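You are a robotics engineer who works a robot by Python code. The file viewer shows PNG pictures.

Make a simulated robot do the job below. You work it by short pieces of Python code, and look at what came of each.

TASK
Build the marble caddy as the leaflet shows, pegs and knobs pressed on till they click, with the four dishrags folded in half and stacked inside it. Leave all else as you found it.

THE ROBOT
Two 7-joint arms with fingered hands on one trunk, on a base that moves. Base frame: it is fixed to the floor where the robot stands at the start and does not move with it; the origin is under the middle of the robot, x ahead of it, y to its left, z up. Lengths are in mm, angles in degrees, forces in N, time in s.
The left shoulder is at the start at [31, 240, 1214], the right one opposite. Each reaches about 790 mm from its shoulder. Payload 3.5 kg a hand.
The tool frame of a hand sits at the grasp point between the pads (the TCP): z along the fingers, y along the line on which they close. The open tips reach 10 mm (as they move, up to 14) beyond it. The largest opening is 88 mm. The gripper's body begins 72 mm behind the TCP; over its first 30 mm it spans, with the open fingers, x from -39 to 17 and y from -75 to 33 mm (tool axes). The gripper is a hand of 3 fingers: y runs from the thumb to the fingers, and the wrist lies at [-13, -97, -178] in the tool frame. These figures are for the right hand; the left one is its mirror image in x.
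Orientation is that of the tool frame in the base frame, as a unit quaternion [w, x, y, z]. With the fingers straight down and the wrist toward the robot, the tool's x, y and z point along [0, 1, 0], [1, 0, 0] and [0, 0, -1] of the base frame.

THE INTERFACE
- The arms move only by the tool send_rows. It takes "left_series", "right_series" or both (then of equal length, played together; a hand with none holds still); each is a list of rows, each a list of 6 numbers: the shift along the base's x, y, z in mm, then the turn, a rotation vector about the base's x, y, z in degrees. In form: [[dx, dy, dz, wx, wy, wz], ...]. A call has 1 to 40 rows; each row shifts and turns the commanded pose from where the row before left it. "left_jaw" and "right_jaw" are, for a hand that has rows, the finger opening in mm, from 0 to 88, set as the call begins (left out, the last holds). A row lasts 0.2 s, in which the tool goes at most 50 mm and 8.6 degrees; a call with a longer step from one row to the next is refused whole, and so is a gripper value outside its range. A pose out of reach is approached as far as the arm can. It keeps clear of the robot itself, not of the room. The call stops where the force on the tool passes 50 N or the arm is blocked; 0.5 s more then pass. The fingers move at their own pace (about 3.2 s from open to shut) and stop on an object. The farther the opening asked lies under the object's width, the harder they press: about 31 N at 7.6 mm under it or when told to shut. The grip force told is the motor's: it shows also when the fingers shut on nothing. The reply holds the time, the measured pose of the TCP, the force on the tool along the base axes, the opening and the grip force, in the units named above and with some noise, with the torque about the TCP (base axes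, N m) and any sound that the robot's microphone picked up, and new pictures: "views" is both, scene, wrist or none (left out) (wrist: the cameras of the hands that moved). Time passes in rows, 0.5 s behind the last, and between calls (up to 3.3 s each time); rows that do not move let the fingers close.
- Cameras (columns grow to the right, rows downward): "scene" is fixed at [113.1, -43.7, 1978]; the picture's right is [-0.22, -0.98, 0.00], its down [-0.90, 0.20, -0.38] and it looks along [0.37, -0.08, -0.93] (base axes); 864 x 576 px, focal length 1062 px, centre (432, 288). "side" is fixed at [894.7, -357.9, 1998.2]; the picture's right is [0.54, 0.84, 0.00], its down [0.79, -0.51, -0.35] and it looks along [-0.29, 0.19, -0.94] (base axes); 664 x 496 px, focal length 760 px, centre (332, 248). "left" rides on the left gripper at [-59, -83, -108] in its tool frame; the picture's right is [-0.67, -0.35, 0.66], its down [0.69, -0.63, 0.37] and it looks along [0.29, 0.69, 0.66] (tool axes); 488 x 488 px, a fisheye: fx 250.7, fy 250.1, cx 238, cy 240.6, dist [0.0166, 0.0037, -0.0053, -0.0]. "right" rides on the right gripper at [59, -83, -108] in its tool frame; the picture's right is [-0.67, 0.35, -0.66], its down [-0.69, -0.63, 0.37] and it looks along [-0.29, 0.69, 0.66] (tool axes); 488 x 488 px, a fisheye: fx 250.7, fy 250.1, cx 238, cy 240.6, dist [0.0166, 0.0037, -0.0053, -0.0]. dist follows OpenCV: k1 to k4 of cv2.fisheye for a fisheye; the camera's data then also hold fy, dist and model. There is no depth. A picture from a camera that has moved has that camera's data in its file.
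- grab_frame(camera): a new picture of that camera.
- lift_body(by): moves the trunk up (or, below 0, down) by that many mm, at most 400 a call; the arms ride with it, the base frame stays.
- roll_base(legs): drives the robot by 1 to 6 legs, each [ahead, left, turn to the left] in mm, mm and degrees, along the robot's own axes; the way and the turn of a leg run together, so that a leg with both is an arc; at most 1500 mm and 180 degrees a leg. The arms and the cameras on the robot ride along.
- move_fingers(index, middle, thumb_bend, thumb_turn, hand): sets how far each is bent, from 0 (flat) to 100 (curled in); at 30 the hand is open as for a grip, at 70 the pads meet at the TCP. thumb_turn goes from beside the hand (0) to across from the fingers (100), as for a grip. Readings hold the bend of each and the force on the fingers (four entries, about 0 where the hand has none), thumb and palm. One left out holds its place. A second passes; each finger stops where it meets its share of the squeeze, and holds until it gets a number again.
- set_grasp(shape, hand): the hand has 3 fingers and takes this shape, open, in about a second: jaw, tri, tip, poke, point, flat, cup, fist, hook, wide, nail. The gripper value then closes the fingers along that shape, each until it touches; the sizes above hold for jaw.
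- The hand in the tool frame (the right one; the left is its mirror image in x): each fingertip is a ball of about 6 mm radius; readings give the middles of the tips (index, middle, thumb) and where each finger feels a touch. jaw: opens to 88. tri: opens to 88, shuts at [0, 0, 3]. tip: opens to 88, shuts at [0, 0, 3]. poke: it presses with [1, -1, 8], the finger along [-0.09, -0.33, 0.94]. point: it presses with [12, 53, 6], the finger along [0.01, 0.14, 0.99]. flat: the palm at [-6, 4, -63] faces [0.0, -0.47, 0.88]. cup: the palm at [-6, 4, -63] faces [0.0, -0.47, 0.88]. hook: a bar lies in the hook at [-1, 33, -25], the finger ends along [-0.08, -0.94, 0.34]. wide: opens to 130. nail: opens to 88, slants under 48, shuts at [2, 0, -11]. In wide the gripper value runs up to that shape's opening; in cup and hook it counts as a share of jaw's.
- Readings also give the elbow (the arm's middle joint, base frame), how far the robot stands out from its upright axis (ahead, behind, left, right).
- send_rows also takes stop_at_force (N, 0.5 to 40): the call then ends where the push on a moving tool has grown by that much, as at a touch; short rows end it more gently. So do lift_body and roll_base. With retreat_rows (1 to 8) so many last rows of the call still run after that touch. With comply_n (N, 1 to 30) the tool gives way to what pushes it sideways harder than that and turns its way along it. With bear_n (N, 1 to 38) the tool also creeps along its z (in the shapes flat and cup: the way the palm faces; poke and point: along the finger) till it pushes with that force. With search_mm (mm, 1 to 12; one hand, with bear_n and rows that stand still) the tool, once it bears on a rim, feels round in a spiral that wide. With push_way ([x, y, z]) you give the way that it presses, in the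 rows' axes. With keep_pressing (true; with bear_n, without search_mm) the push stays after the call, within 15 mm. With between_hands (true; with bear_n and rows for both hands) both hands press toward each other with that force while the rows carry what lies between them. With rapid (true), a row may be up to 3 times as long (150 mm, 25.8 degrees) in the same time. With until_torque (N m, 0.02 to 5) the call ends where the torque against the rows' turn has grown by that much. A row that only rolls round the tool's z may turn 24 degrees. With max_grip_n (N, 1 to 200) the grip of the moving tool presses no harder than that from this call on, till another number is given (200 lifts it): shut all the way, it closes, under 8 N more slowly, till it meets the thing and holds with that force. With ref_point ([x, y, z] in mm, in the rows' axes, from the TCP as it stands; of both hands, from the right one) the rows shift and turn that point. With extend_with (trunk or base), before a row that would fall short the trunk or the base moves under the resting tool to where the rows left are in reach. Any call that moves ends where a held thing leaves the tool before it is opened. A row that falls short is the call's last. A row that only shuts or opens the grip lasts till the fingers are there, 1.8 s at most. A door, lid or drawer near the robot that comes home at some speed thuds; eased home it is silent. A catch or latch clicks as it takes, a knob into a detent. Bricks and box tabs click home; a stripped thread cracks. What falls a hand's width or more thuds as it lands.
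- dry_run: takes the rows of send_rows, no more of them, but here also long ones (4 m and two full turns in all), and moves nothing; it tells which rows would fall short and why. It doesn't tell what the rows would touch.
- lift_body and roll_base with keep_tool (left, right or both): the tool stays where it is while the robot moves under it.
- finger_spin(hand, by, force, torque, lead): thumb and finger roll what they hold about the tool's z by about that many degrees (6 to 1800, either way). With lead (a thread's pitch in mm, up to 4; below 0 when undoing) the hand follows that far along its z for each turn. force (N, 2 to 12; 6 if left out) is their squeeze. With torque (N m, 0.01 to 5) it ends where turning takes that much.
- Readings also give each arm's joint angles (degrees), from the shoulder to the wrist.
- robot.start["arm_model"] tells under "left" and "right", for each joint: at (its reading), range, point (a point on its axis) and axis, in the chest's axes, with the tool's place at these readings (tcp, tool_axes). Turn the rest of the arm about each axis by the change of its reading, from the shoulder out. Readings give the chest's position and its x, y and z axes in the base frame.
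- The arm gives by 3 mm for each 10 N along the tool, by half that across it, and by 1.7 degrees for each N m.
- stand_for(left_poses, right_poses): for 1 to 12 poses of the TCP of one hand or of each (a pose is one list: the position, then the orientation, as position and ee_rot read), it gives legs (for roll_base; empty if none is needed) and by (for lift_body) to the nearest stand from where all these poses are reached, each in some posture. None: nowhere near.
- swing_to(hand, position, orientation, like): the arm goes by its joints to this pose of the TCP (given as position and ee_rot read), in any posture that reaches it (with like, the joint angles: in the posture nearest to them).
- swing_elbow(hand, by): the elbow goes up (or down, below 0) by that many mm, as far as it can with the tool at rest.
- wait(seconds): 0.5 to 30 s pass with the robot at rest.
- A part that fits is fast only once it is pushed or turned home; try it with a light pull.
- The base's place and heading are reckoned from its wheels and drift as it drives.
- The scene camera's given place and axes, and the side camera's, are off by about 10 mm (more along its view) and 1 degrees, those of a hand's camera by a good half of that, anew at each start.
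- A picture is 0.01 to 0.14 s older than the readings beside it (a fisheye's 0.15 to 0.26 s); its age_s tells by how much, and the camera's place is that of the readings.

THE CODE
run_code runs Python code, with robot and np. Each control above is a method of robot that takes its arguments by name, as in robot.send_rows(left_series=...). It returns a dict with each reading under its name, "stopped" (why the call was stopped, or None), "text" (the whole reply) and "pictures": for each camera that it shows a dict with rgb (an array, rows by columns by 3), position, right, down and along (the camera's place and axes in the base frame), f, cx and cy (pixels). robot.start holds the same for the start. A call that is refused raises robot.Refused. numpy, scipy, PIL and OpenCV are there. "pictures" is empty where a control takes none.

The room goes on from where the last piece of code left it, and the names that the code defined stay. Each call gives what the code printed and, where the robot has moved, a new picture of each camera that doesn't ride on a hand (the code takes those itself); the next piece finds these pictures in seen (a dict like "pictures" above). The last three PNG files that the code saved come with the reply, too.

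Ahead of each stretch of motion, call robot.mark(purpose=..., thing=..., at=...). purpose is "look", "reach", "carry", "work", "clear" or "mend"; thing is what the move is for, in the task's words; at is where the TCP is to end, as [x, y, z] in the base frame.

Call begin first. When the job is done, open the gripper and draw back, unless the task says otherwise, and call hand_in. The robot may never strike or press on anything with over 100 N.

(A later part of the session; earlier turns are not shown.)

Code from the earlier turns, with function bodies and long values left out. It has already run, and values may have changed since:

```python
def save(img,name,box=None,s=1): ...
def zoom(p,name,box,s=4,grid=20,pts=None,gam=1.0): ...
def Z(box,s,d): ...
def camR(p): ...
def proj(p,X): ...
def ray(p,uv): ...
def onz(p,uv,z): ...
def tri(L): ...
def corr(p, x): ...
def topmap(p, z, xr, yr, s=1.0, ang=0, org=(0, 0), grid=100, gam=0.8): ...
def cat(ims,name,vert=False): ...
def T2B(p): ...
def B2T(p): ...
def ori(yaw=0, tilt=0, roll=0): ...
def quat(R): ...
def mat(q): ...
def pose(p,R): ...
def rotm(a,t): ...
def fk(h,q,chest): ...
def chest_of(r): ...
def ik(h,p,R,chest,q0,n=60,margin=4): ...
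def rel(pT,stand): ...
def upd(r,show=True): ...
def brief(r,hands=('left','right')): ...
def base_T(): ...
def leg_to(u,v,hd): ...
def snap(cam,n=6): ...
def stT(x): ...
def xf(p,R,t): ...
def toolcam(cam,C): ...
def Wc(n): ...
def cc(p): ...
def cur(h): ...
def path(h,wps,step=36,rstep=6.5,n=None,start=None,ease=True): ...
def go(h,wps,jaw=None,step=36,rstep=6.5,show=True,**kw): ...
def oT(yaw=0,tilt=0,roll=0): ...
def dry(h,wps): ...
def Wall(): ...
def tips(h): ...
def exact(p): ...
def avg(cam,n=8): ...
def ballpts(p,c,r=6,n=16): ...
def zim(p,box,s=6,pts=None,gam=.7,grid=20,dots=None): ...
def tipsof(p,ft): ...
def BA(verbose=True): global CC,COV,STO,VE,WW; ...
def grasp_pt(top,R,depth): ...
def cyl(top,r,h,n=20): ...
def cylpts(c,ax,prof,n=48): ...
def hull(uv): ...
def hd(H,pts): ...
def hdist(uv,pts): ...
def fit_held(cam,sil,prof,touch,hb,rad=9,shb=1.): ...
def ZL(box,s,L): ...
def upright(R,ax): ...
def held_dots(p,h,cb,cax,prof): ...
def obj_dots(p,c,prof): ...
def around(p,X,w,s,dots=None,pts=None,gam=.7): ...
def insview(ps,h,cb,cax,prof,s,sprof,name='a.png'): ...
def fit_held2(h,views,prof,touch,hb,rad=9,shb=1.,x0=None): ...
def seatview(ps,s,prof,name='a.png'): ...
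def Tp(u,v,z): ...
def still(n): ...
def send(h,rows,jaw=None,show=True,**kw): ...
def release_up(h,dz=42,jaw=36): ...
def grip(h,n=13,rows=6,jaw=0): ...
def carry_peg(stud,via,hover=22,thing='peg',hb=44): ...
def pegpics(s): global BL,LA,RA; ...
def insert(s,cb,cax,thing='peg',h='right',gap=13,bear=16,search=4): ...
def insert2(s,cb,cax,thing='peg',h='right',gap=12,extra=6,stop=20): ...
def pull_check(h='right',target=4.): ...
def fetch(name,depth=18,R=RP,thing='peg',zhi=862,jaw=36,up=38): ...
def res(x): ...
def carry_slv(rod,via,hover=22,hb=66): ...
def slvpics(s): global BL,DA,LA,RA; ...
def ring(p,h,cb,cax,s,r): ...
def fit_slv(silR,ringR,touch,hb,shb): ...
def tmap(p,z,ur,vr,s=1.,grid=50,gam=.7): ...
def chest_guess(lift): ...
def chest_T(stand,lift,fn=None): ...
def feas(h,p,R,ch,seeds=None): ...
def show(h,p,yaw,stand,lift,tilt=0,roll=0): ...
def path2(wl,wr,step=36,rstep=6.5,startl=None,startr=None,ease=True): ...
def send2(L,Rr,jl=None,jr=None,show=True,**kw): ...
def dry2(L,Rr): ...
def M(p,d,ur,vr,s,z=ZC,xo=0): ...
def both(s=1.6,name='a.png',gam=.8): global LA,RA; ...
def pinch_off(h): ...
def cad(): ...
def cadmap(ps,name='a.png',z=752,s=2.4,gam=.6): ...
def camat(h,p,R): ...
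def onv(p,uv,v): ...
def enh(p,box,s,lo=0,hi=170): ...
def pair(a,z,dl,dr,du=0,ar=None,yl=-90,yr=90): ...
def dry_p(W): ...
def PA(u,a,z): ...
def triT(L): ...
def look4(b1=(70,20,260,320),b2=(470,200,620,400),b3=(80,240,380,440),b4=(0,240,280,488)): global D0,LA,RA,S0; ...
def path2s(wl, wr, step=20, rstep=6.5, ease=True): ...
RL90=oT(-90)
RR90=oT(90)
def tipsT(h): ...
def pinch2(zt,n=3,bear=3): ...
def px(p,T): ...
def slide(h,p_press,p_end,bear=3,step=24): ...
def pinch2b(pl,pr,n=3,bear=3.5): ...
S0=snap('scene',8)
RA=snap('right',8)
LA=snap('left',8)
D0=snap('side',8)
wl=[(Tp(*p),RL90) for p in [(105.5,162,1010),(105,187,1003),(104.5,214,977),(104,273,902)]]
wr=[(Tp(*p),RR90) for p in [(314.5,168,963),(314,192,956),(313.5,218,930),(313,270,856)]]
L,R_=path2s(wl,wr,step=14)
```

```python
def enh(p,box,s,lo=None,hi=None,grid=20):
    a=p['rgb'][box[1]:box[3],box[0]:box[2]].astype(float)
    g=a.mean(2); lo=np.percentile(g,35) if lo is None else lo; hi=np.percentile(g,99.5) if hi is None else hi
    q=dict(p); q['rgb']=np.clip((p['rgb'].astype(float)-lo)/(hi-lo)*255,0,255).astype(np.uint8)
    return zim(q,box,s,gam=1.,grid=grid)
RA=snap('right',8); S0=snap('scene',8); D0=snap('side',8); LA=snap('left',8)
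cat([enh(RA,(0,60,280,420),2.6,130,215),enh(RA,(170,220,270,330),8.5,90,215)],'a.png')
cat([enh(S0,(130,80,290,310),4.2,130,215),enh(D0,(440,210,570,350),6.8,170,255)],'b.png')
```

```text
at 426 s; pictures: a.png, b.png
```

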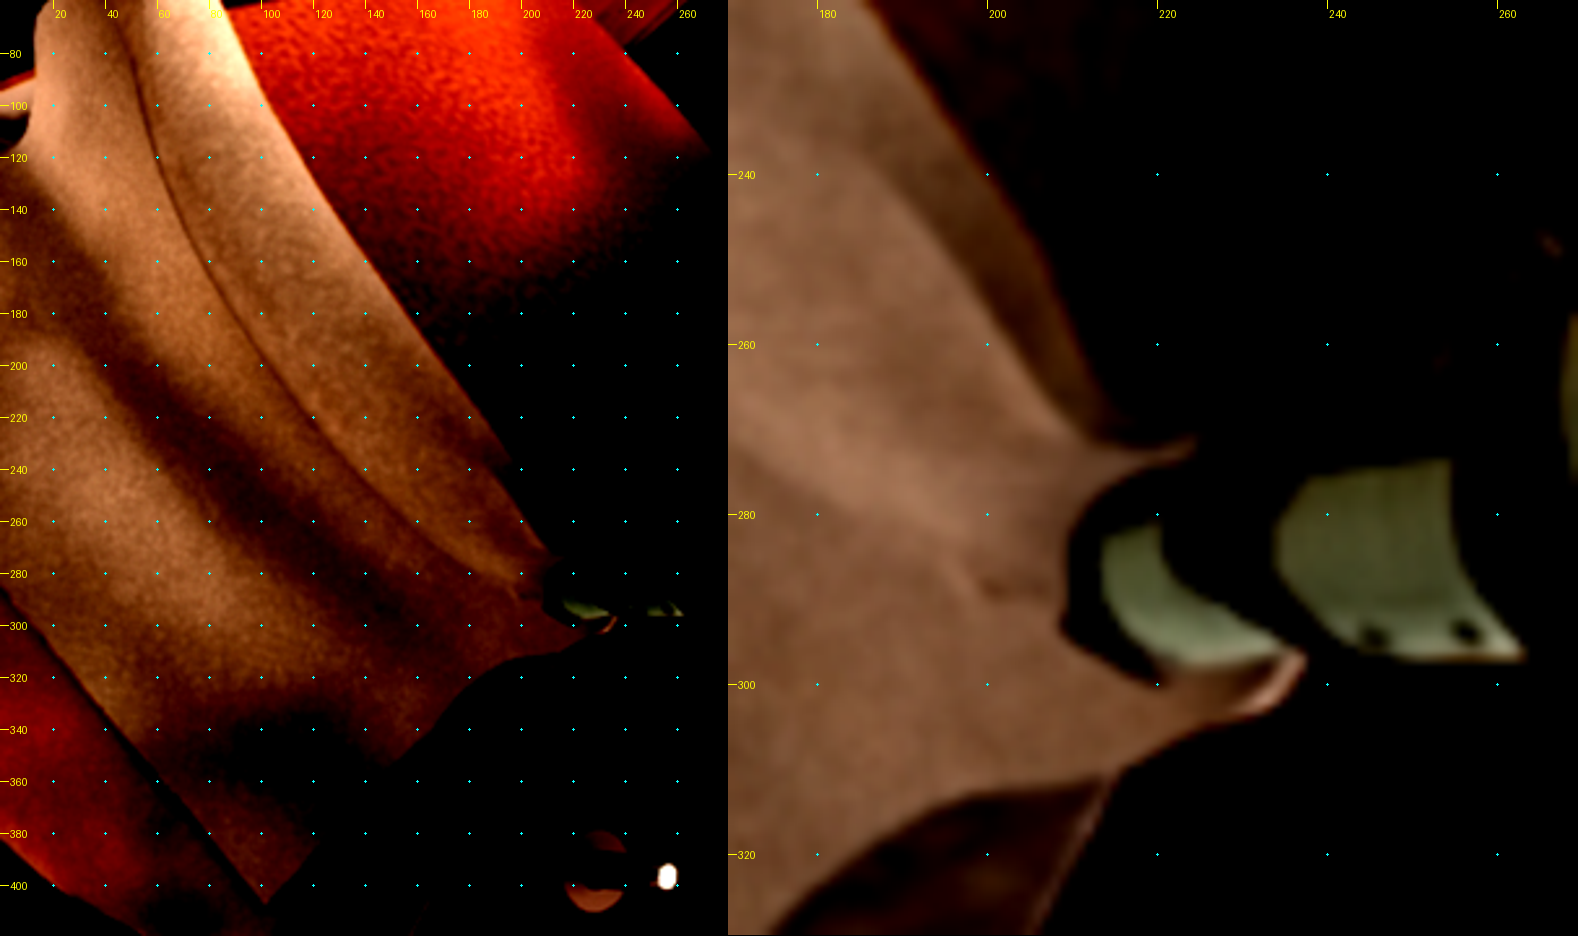

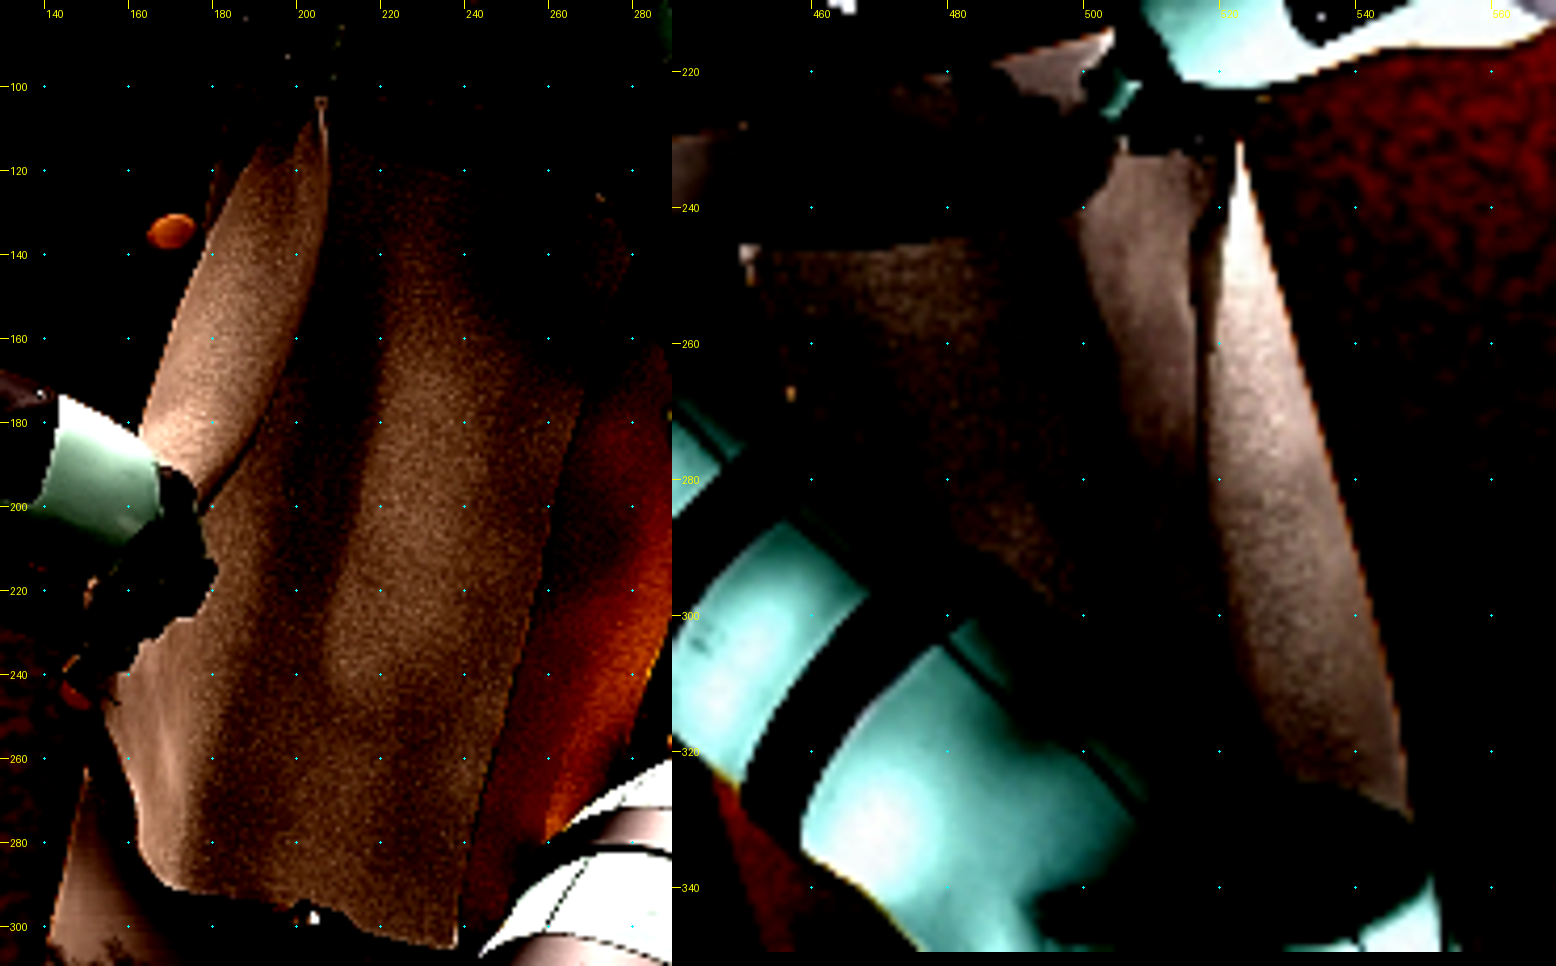

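```python
def curve_tri(pa,ca,pb,cb,n=200):
    cb=np.array(cb,float); t=np.r_[0,np.cumsum(np.linalg.norm(np.diff(cb,axis=0),axis=1))]
    tb=np.linspace(0,t[-1],n); cbi=np.c_[np.interp(tb,t,cb[:,0]),np.interp(tb,t,cb[:,1])]
    out=[]
    for uv in ca:
        best=None
        for q in cbi[::2]:
            X=tri([(cc(pa),np.array(uv,float)),(cc(pb),q)]); e=np.linalg.norm(proj(cc(pa),X)[0]-uv)+np.linalg.norm(proj(cc(pb),X)[0]-q)
            if best is None or e<best[0]: best=(e,B2T(X),q)
        out.append(best); print(uv,best[1].round(1),round(best[0],2),best[2].round())
    return out
hemR=[(40,55),(45,68),(51,90),(58,118),(68,143),(85,170),(100,197),(120,225),(140,250),(165,273),(185,284),(200,289)]
hemS=[(206.5,104),(207.5,112),(207.3,125),(205,145),(201,160),(195,175),(188,186),(178,198)]
hemD=[(522,232),(519.5,245),(518,265),(519,285),(522,305),(528,322)]
o=curve_tri(S0,hemS,RA,hemR); print()
o=curve_tri(D0,hemD,RA,hemR); print()
o=curve_tri(D0,hemD,S0,hemS); print()
print(tipsT('left'),tipsT('right'))
for h,p in (('R',RA),('L',LA),('S',S0),('D',D0)): print(h,B2T(cc(p)['position']).round() if isinstance(cc(p),dict) else None)
```

```text
(206.5, 104) [306.6 262.4 839.2] 3.07 [199. 289.]
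(207.5, 112) [300.5 261.9 832.7] 0.35 [187. 285.]
(207.3, 125) [283.6 259.8 829.4] 0.25 [162. 270.]
(205, 145) [245.9 253.3 845.6] 0.06 [116. 220.]
(201, 160) [214.4 249.2 865. ] 0.03 [ 77. 157.]
(195, 175) [192.1 252.4 868.7] 1.91 [ 58. 118.]
(188, 186) [182.9 261.5 856.6] 1.29 [ 58. 118.]
(178, 198) [185.8 282.2 816. ] 0.16 [ 74. 152.]

(522, 232) [ 93.4 310.2 823.1] 0.04 [43. 63.]
(519.5, 245) [120.9 290.  845.4] 0.13 [43. 63.]
(518, 265) [157.3 270.2 861.2] 0.26 [48. 80.]
(519, 285) [187.  263.6 850.9] 0.23 [ 62. 129.]
(522, 305) [219.  258.4 846.5] 0.72 [ 89. 178.]
(528, 322) [243.8 264.3 826.7] 0.39 [116. 220.]

(522, 232) [129.1 257.  937. ] 17.67 [178. 198.]
(519.5, 245) [140.6 259.9 911.6] 10.09 [178. 198.]
(518, 265) [159.7 266.4 870.2] 1.19 [178. 198.]
(519, 285) [217.2 221.4 977.4] 0.1 [207. 109.]
(522, 305) [233.6 235.2 916.7] 0.03 [207. 124.]
(528, 322) [255.5 244.  888.7] 0.06 [207. 120.]

[[ 97.8 274.7 900.3]
 [110.5 276.6 900. ]
 [103.9 286.  900.6]] [[306.6 274.4 852.1]
 [320.7 272.5 853. ]
 [311.  264.7 852.3]]
R [260. 188. 958.]
L [  48.  360. 1011.]
S [-388.  -67. 1980.]
D [ 465. -125. 2015.]
at 426 s; pictures: none, as the robot has not moved
```

```python
farR=[(101.5,407),(120,387),(140,365),(155,349),(168,335),(177,324),(187,316),(200,312),(214,309),(225,305),(233,302),(237,297)]
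farS=[(275,131.5),(260,127.5),(245,123),(232,120),(222,118),(215,115),(210,111),(208,106)]
o=curve_tri(S0,farS,RA,farR); print()
nearS=[(237.5,305),(220,302),(200,298),(180,293),(170,290),(164,285),(161.5,277),(160,266),(156,255),(153,248)]
nearD=[(451,245.5),(465,246),(480,245.5),(492,244),(500,241),(504,236),(506,231)]
nearL=[(313.5,243),(325,265),(337,287),(346,303),(350,309),(340,306),(320,300),(300,294),(285,288),(277,288)]
o=curve_tri(S0,nearS,LA,nearL); print()
o=curve_tri(D0,nearD,LA,nearL)
```

```text
(275, 131.5) [317.2 186.9 769.3] 0.32 [114. 394.]
(260, 127.5) [321.2 207.5 769.5] 0.02 [132. 374.]
(245, 123) [323.7 226.8 773.8] 0.49 [149. 355.]
(232, 120) [328.7 245.5 770.2] 0.32 [164. 339.]
(222, 118) [331.1 259.6 769.5] 0.5 [175. 327.]
(215, 115) [332.8 268.5 772.5] 0.04 [182. 320.]
(210, 111) [335.  274.6 778.6] 0.72 [192. 315.]
(208, 106) [334.9 274.8 790. ] 0.25 [199. 312.]

(237.5, 305) [ 71.  198.3 767.2] 0.02 [314. 244.]
(220, 302) [ 78.4 223.6 753. ] 0.11 [326. 267.]
(200, 298) [ 83.7 250.8 747. ] 0.08 [338. 289.]
(180, 293) [ 87.7 276.4 748.3] 0.02 [348. 308.]
(170, 290) [ 83.2 284.  767.5] 0.25 [350. 308.]
(164, 285) [ 79.6 285.5 791.4] 0.01 [346. 303.]
(161.5, 277) [ 67.7 274.  846.1] 0.1 [327. 269.]
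(160, 266) [ 88.3 283.3 829.4] 0.18 [321. 300.]
(156, 255) [ 90.7 282.5 855.5] 0.02 [304. 295.]
(153, 248) [ 91.6 281.9 873.6] 0.4 [290. 290.]

(451, 245.5) [ 69.7 200.1 773.1] 0.6 [314. 243.]
(465, 246) [ 75.3 224.5 768.8] 0.16 [323. 262.]
(480, 245.5) [ 80.1 251.3 765. ] 0.2 [335. 283.]
(492, 244) [ 82.9 272.1 765.9] 0.4 [344. 299.]
(500, 241) [ 83.3 285.5 772.3] 0.33 [349. 309.]
(504, 236) [ 81.  290.3 787.7] 0.34 [349. 309.]
(506, 231) [ 78.1 291.9 802.3] 0.18 [348. 306.]
at 426 s; pictures: none, as the robot has not moved
```

```python
wl=[(Tp(*p),RL90) for p in [(105,216,979),(105,186,1011),(106,160,1020),(106.5,129,1017)]]
wr=[(Tp(*p),RR90) for p in [(313.5,218,931),(314,190,964),(314.5,172,973),(314.5,148,971)]]
L,R_=path2s(wl,wr,step=16)
print(len(L)); d=dry2(L,R_); print(d)
if 'every row' in d[0]:
    robot.mark(purpose='mend',thing='grey dishrag (lift its hem to lay it farther right)',at=Tp(106.5,129,1017).round().tolist())
    r=send2(L,R_)
    look4(b1=(130,90,400,390),b2=(380,180,620,420),b3=(80,200,420,460),b4=(0,160,300,448))
```

```text
15
['every row is in reach', 'left fingertips at the last pose, as now bent (base frame): [[632.0, -9.0, 1015.0], [644.0, -11.0, 1015.0], [640.0, 0.0, 1015.0]]']
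t 428.9 stopped: None ["left joints allow a turn about the tool's z of: [30.0, -50.0]", "right joints allow a turn about the tool's z of: [160.0, -20.0]"]
  left pos [635.9, -11.7, 1017.4] T [ 106.6  127.9 1017.4] F [-0.2, 1.0, -2.4] M [-0.13, 0.18, 0.11] gap 0.0 grip 15.4
  right pos [839.8, -58.4, 971.0] T [314.9 147.6 971. ] F [0.7, -0.2, -0.3] M [0.07, 0.19, -0.15] gap 0.0 grip 14.8
  elbows [  80.  506. 1144.] [  57.   -1. 1062.] q [106.7, 5.9, -61.4, 73.3, 110.6, -75.6, 20.2] [73.7, 47.0, -26.3, 60.8, 136.4, -121.1, -22.7]
at 430 s; pictures: scene, side, a.png, b.png
```

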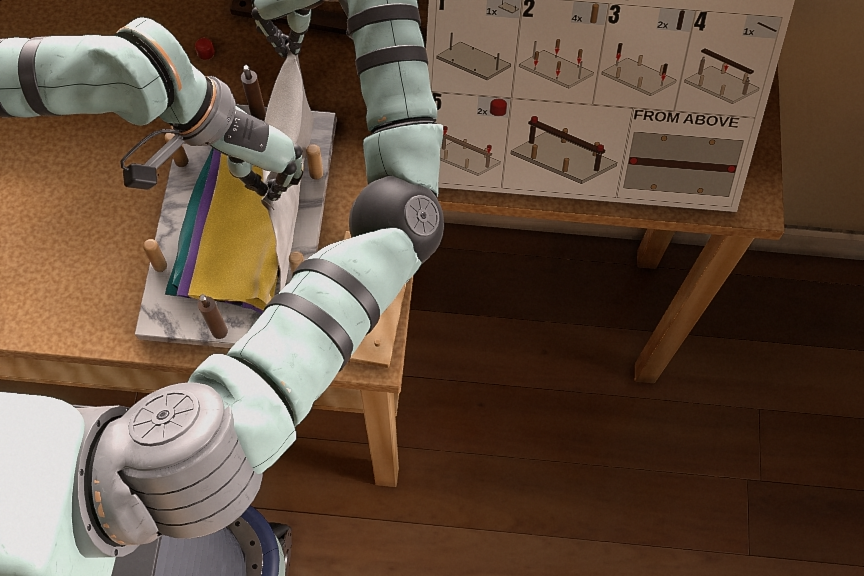

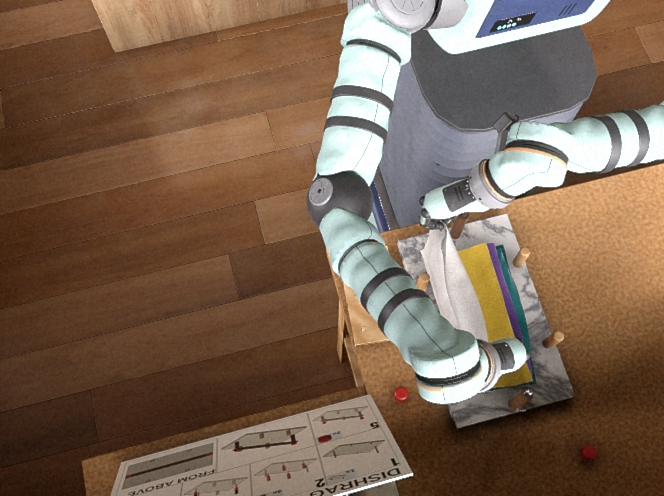

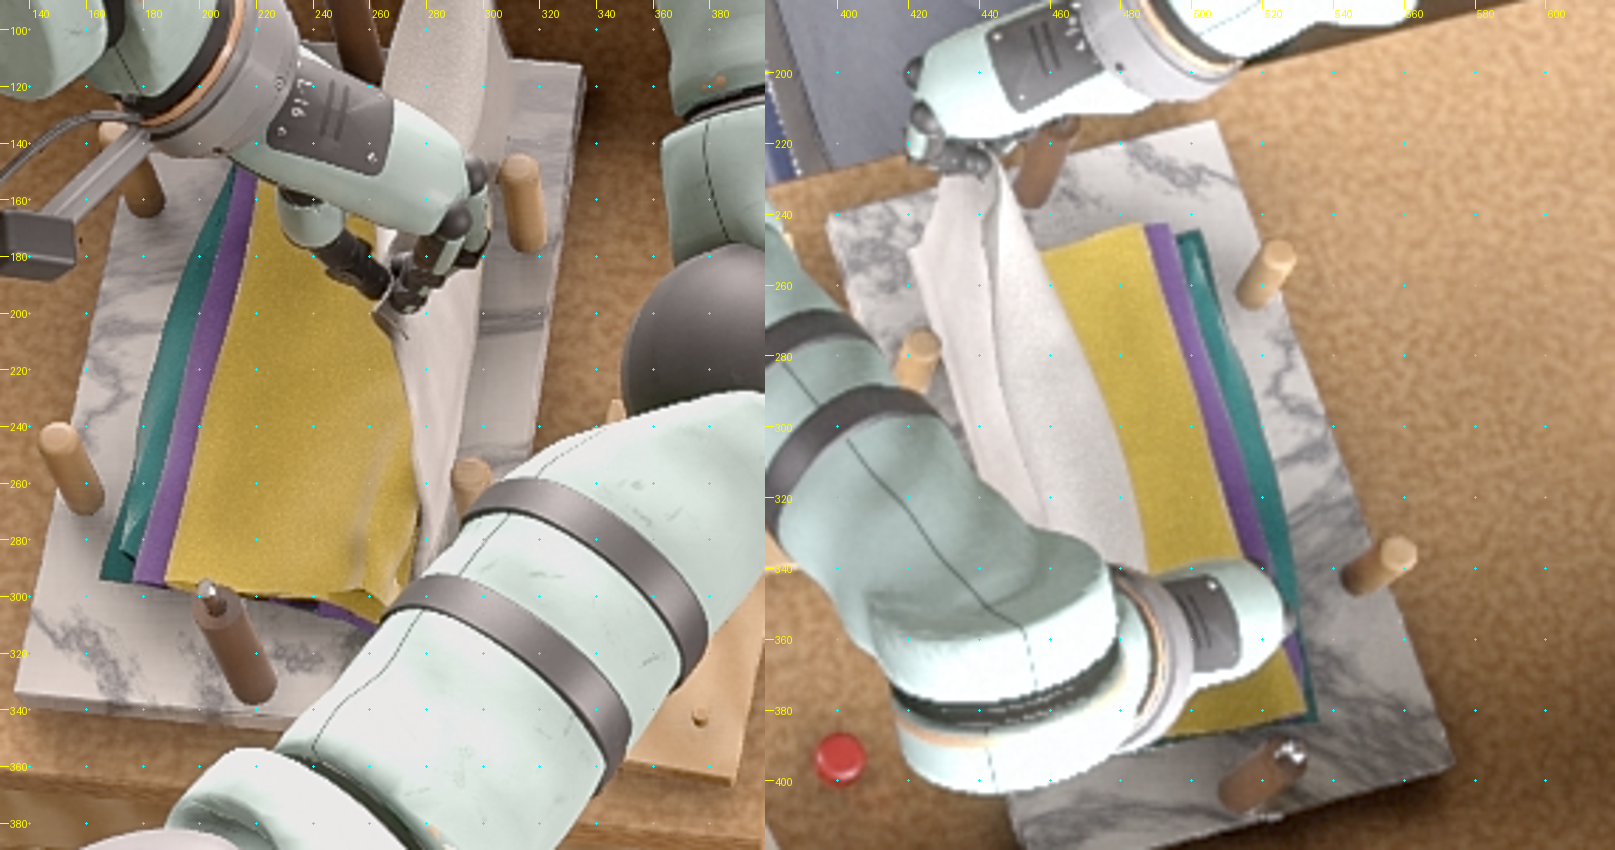

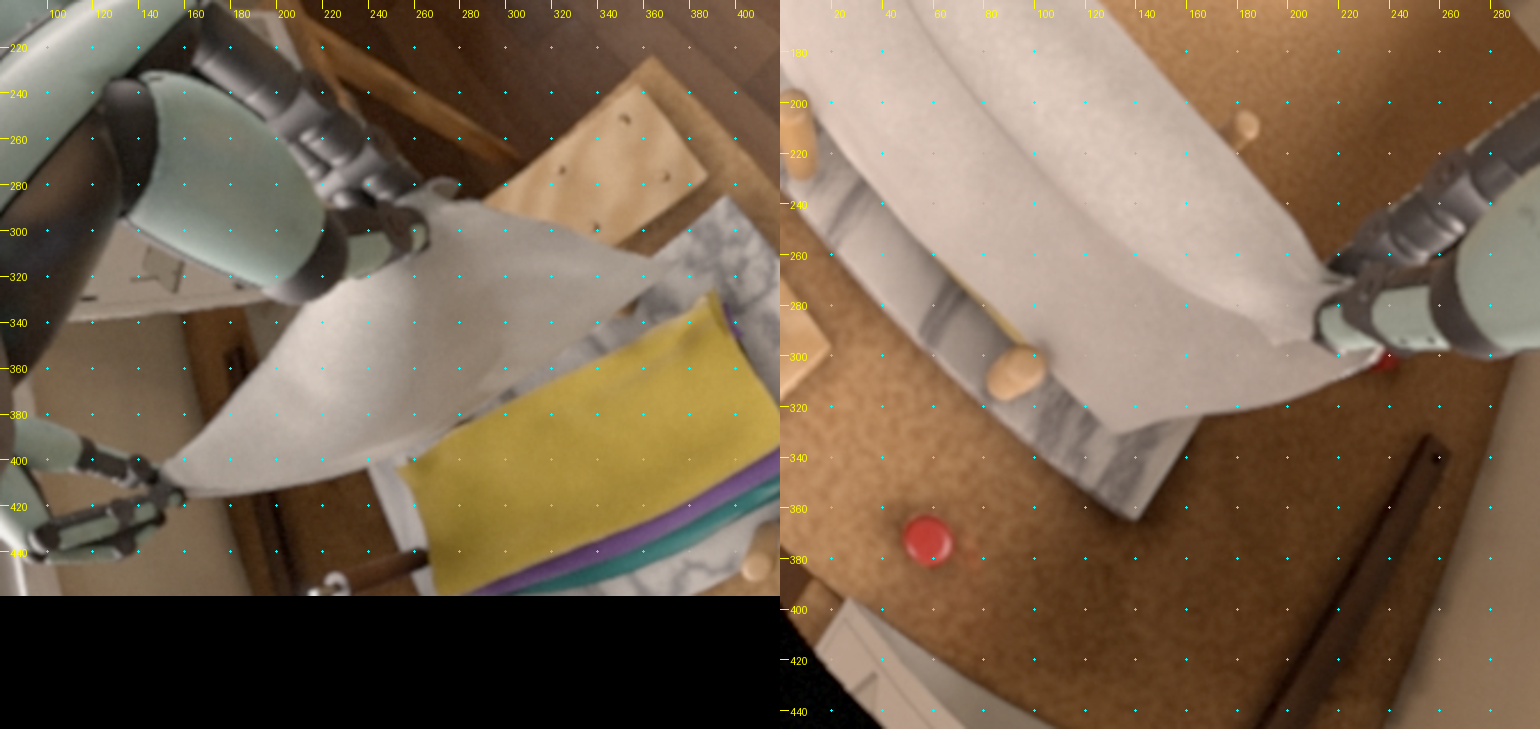

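```python
S0=snap('scene',3); D0=snap('side',3); RA=snap('right',3); LA=snap('left',3)
cat([zim(LA,(320,280,400,360),5.5),zim(D0,(400,220,460,280),7.3),zim(RA,(90,280,170,360),5.5),zim(S0,(275,90,335,150),7.3)],'a.png')
print(triT([(D0,(420.5,250)),(LA,(366,314))]))
for z in (780,790,800): print(z,B2T(onz(cc(RA),(132,331),z)).round(1),B2T(onz(cc(RA),(60,262),z)).round(1),B2T(onz(cc(RA),(15,210),z)).round(1))
```

```text
(array([ 80.7, 137.3, 820.8]), [[1.3, 0.8], [0.3, -2.1]])
780 [328.2 138.7 780. ] [213.1 141.8 780. ] [128.1 142.1 780. ]
790 [326.  136.2 790. ] [214.8 139.2 790. ] [132.8 139.4 790. ]
800 [323.8 133.6 800. ] [216.5 136.5 800. ] [137.4 136.8 800. ]
at 430 s; pictures: a.png
```

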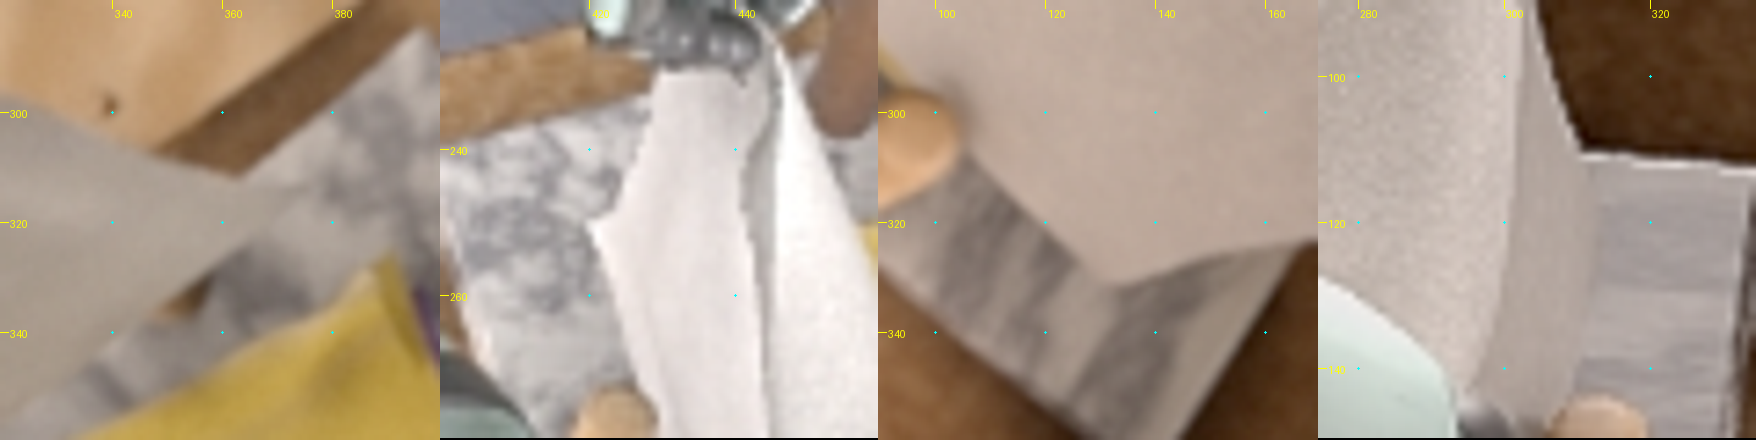

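```python
wl=[(Tp(*p),RL90) for p in [(106.3,139,1014),(106,149,1006),(105.5,168,998),(104.5,196,972),(101,257,884)]]
wr=[(Tp(*p),RR90) for p in [(314.5,159,968),(314.3,168,962),(314,187,954),(313.5,213,927),(311,266,847)]]
for a,b in zip(wl,wr): print(round(np.linalg.norm(a[0]-b[0]),1),end=' ')
L,R_=path2s(wl,wr,step=13)
print(len(L)); d=dry2(L,R_); print(d)
if 'every row' in d[0]:
    robot.mark(purpose='work',thing='grey dishrag (lay lower half on the stack)',at=Tp(101,257,884).round().tolist())
    r=send2(L,R_)
    look4(b1=(110,60,380,360),b2=(400,200,640,420),b3=(80,200,420,460),b4=(0,160,300,488))
```

```text
214.2 213.7 213.9 214.5 213.4 18
['every row is in reach', 'left fingertips at the last pose, as now bent (base frame): [[667.0, 115.0, 882.0], [679.0, 113.0, 882.0], [675.0, 124.0, 882.0]]']
t 433.9 stopped: None ["left joints allow a turn about the tool's z of: [100.0, -100.0]", "right joints allow a turn about the tool's z of: [110.0, -30.0]"]
  left pos [671.8, 113.2, 884.2] T [101.5 257.8 884.2] F [0.9, -0.8, -2.6] M [-0.16, 0.09, -0.18] gap 0.0 grip 14.8
  right pos [873.6, 56.0, 846.4] T [311.  266.9 846.4] F [1.5, -0.3, -1.2] M [0.14, 0.09, -0.03] gap 0.0 grip 15.2
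  elbows [  91.  642. 1049.] [ 57.  60. 986.] q [83.7, 25.7, -68.7, 103.1, 93.6, -67.5, 20.6] [65.2, 31.1, -29.2, 63.3, 113.0, -100.9, -29.6]
at 434 s; pictures: scene, side, a.png, b.png
```

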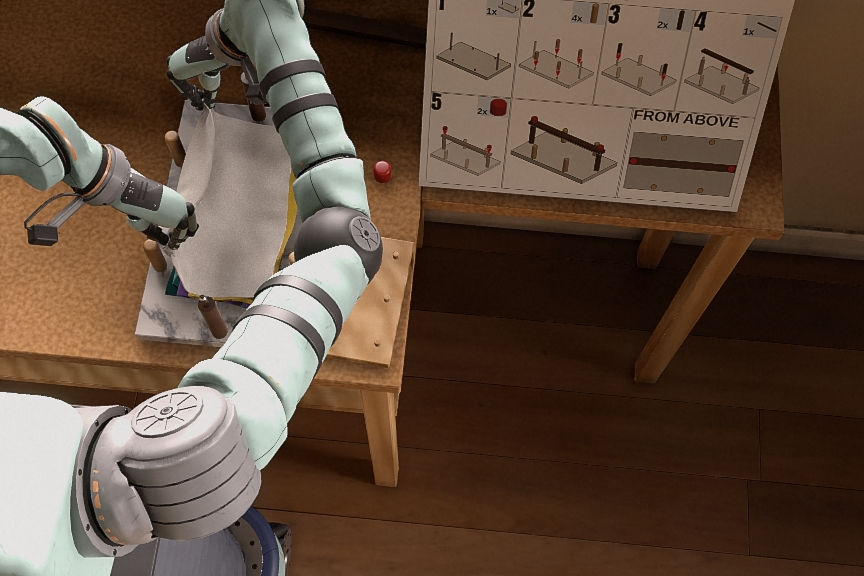

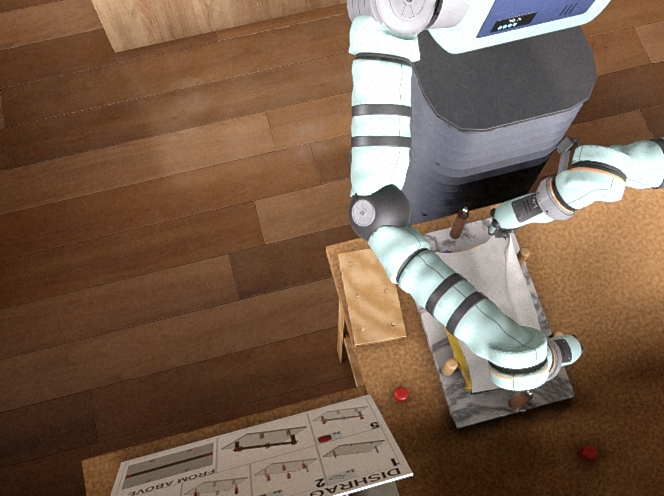

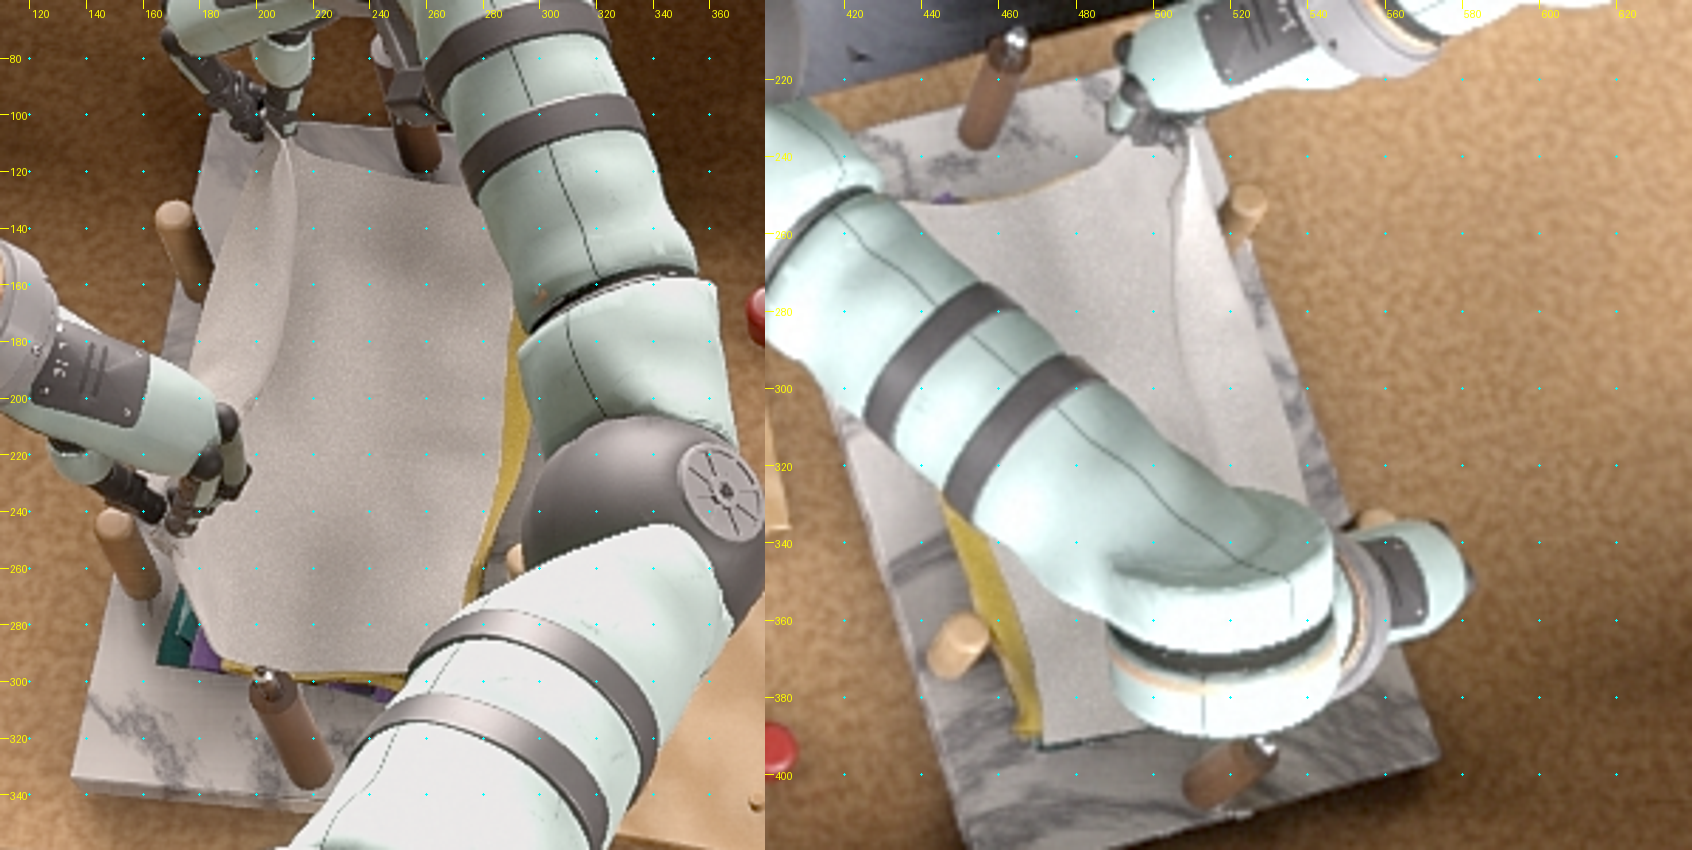

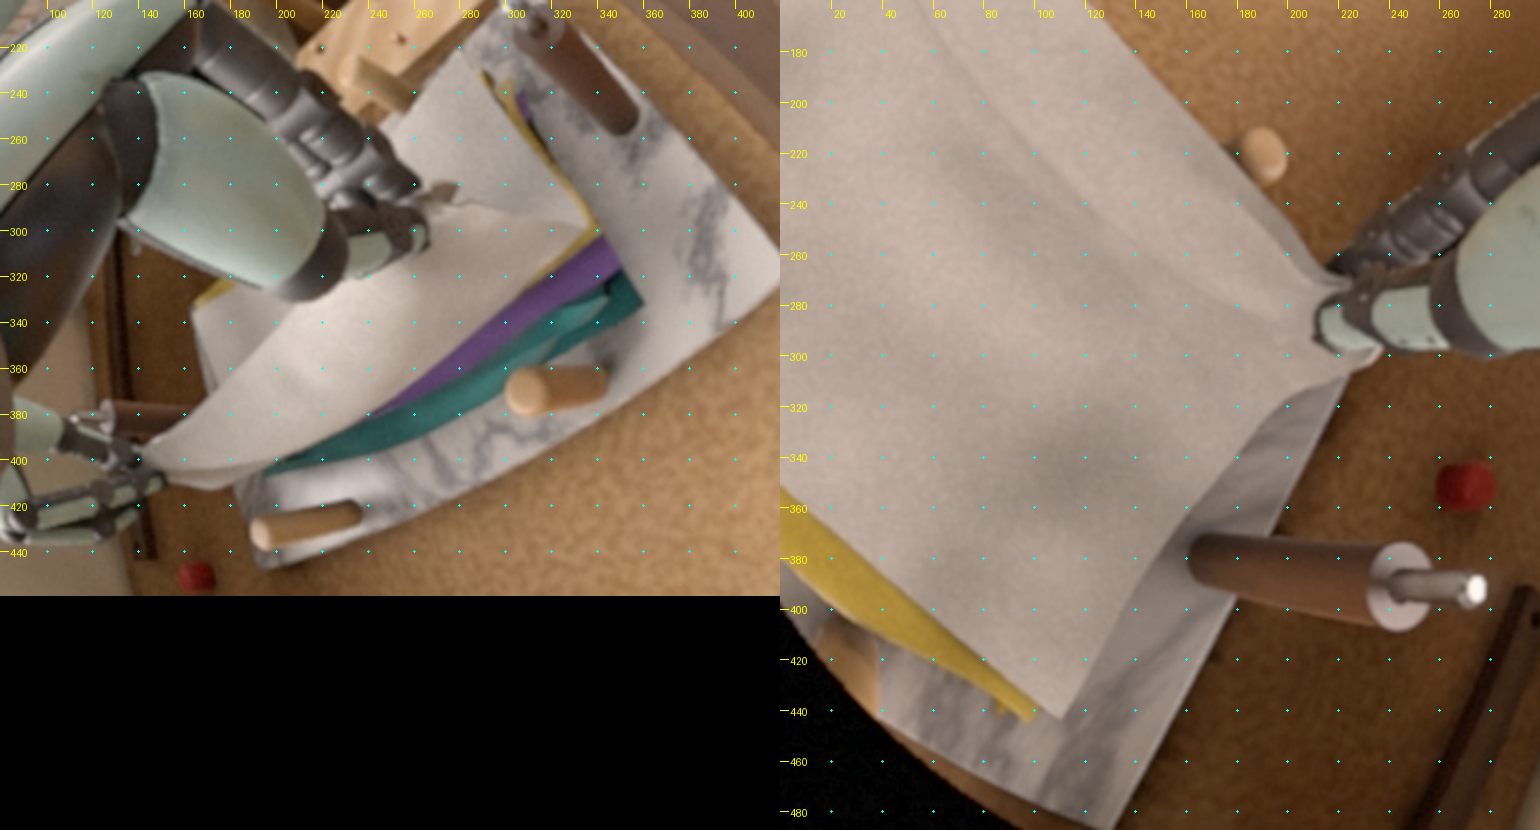

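```python
print('far corner',triT([(D0,(471.5,391.5)),(RA,(110,443))]))
for z in (770,780,790): print(z,'near corner',B2T(onz(cc(LA),(280,222),z)).round(1),'mid hem',B2T(onz(cc(S0),(286,215),z)).round(1),B2T(onz(cc(S0),(275,265),z)).round(1))
RA=snap('right',8); LA=snap('left',8)
cat([zim(LA,(230,200,360,330),6.5),enh(RA,(0,100,280,460),2.4,130,215)],'a.png')
cat([tmap(S0,778,(20,380),(105,335),2.2),tmap(D0,778,(20,380),(105,335),2.2),tmap(LA,778,(20,380),(105,335),2.2)],'b.png')
```

```text
far corner (array([321.7, 151.4, 782.4]), [[0.9, 0.4], [-2.2, 0.7]])
770 near corner [ 81.3 139.6 770. ] mid hem [197.  155.7 770. ] [127.  159.7 770. ]
780 near corner [ 79.7 148.7 780. ] mid hem [192.1 153.8 780. ] [122.8 157.8 780. ]
790 near corner [ 78.1 157.8 790. ] mid hem [187.3 152.  790. ] [118.5 156.  790. ]
at 434 s; pictures: a.png, b.png
```

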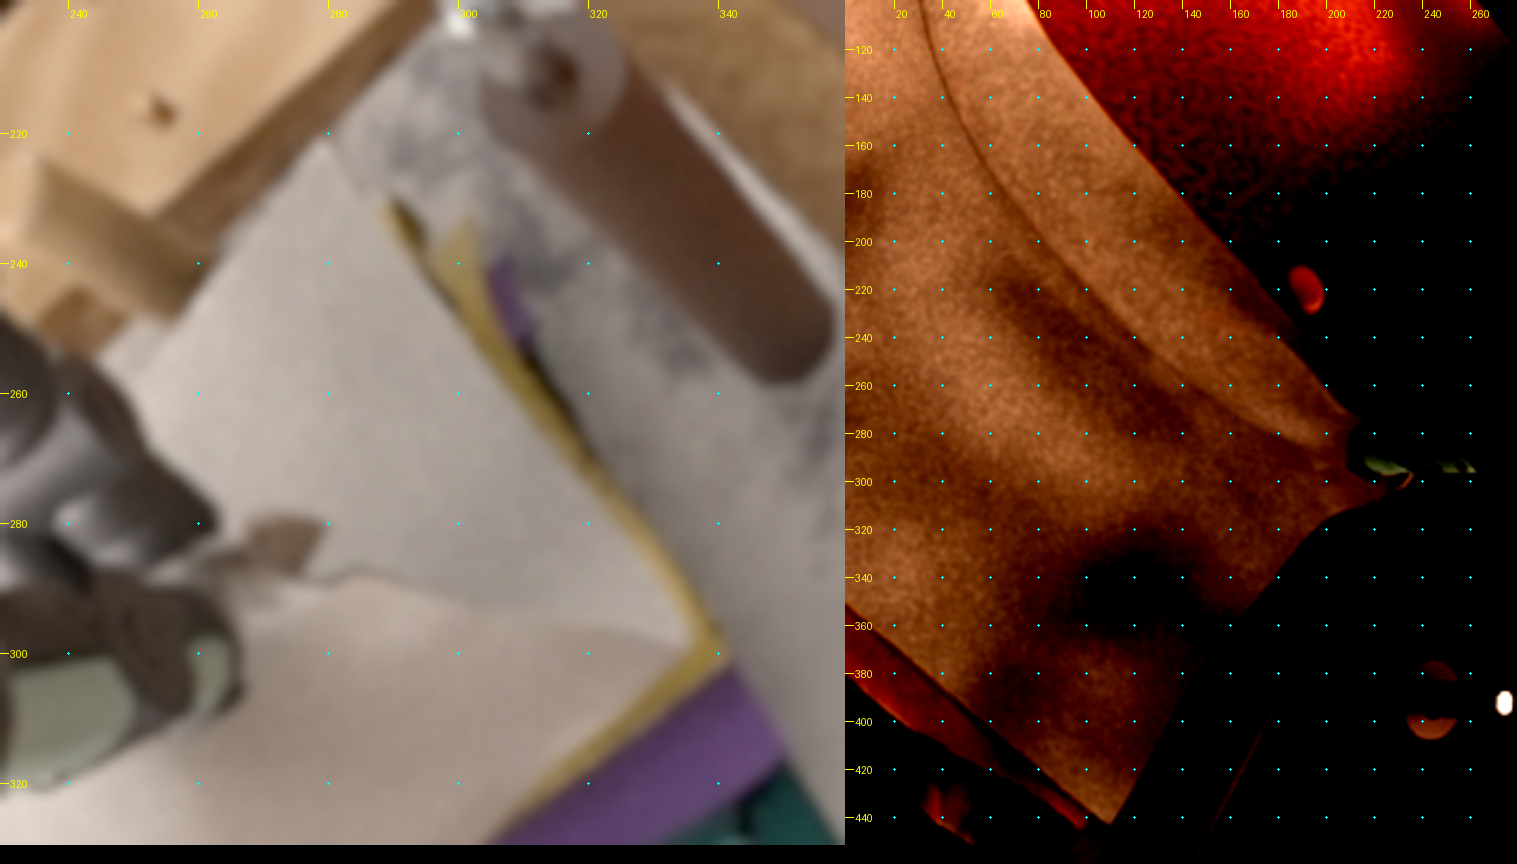

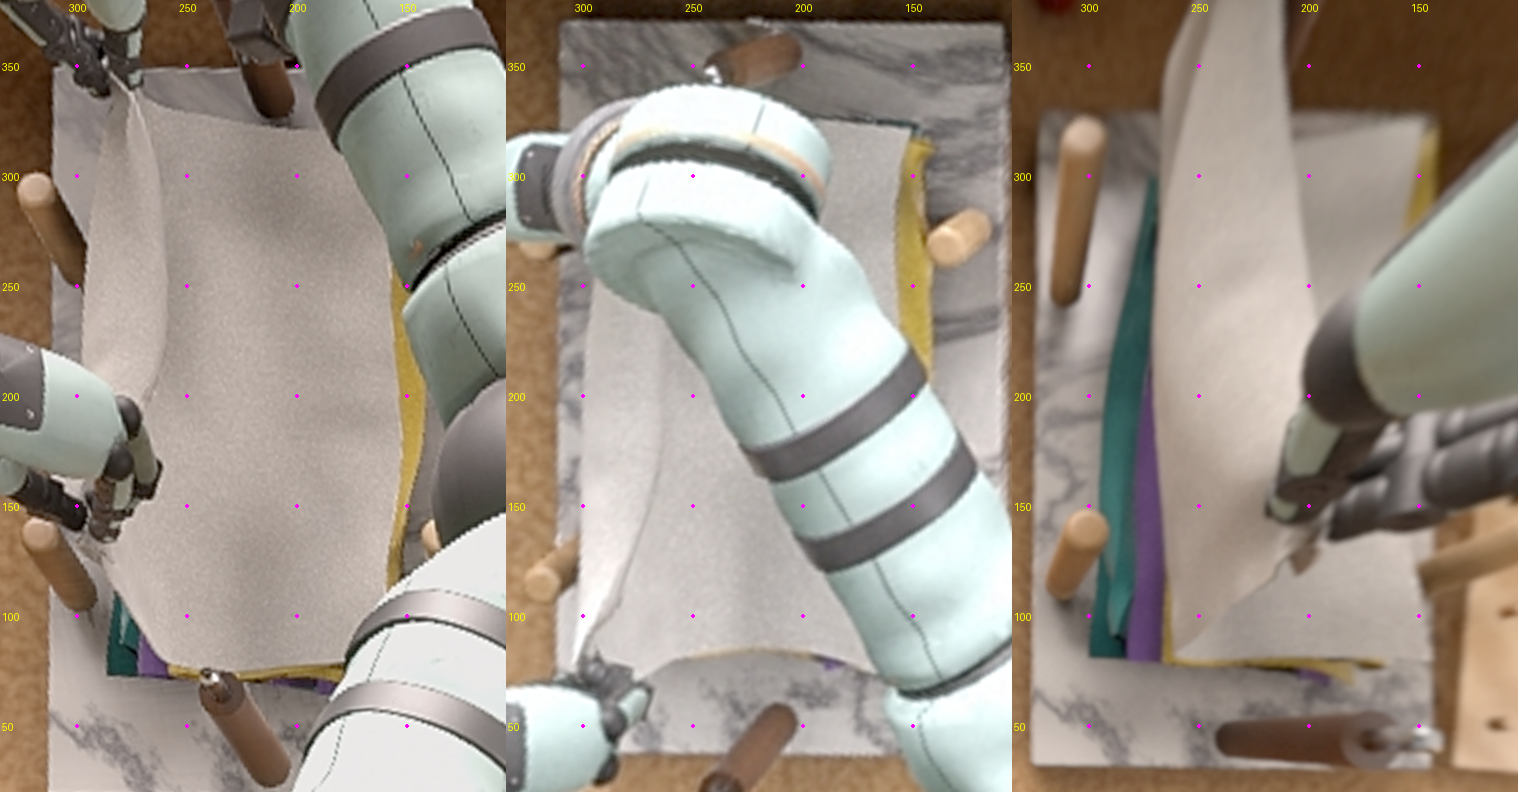

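```python
wl=[(Tp(*p),RL90) for p in [(99.5,238,877),(96.5,205,864),(93.5,174,848),(92,157,838)]]
wr=[(Tp(*p),RR90) for p in [(309.5,254,848),(307,229,846),(304.5,200,840),(303,184,835)]]
for a,b in zip(wl,wr): print(round(np.linalg.norm(a[0]-b[0]),1),end=' ')
L,R_=path2s(wl,wr,step=14)
print(len(L)); d=dry2(L,R_); print(d)
if 'every row' in d[0]:
    robot.mark(purpose='work',thing='grey dishrag (fold upper half back)',at=Tp(92,157,838).round().tolist())
    r=send2(L,R_)
    look4(b1=(130,60,380,340),b2=(400,200,640,420),b3=(80,200,420,470),b4=(0,120,300,448))
```

```text
212.6 212.6 212.7 212.7 10
['every row is in reach', 'left fingertips at the last pose, as now bent (base frame): [[626.0, 23.0, 836.0], [638.0, 21.0, 836.0], [634.0, 31.0, 836.0]]']
t 436.4 stopped: None ["left joints allow a turn about the tool's z of: [50.0, -90.0]", "right joints allow a turn about the tool's z of: [120.0, -40.0]"]
  left pos [630.5, 20.7, 837.7] T [ 91.3 157.  837.7] F [0.1, 1.4, -2.0] M [-0.22, 0.11, 0.04] gap 0.0 grip 15.5
  right pos [839.6, -20.6, 835.4] T [302.8 183.5 835.4] F [0.8, 0.4, 0.3] M [-0.13, 0.25, -0.21] gap 0.0 grip 15.1
  elbows [  74.  541. 1024.] [ 35.  16. 983.] q [84.4, 5.8, -72.0, 81.2, 88.0, -63.0, 16.9] [60.1, 38.8, -25.9, 64.3, 118.8, -105.5, -35.2]
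at 436 s; pictures: scene, side, a.png, b.png
```

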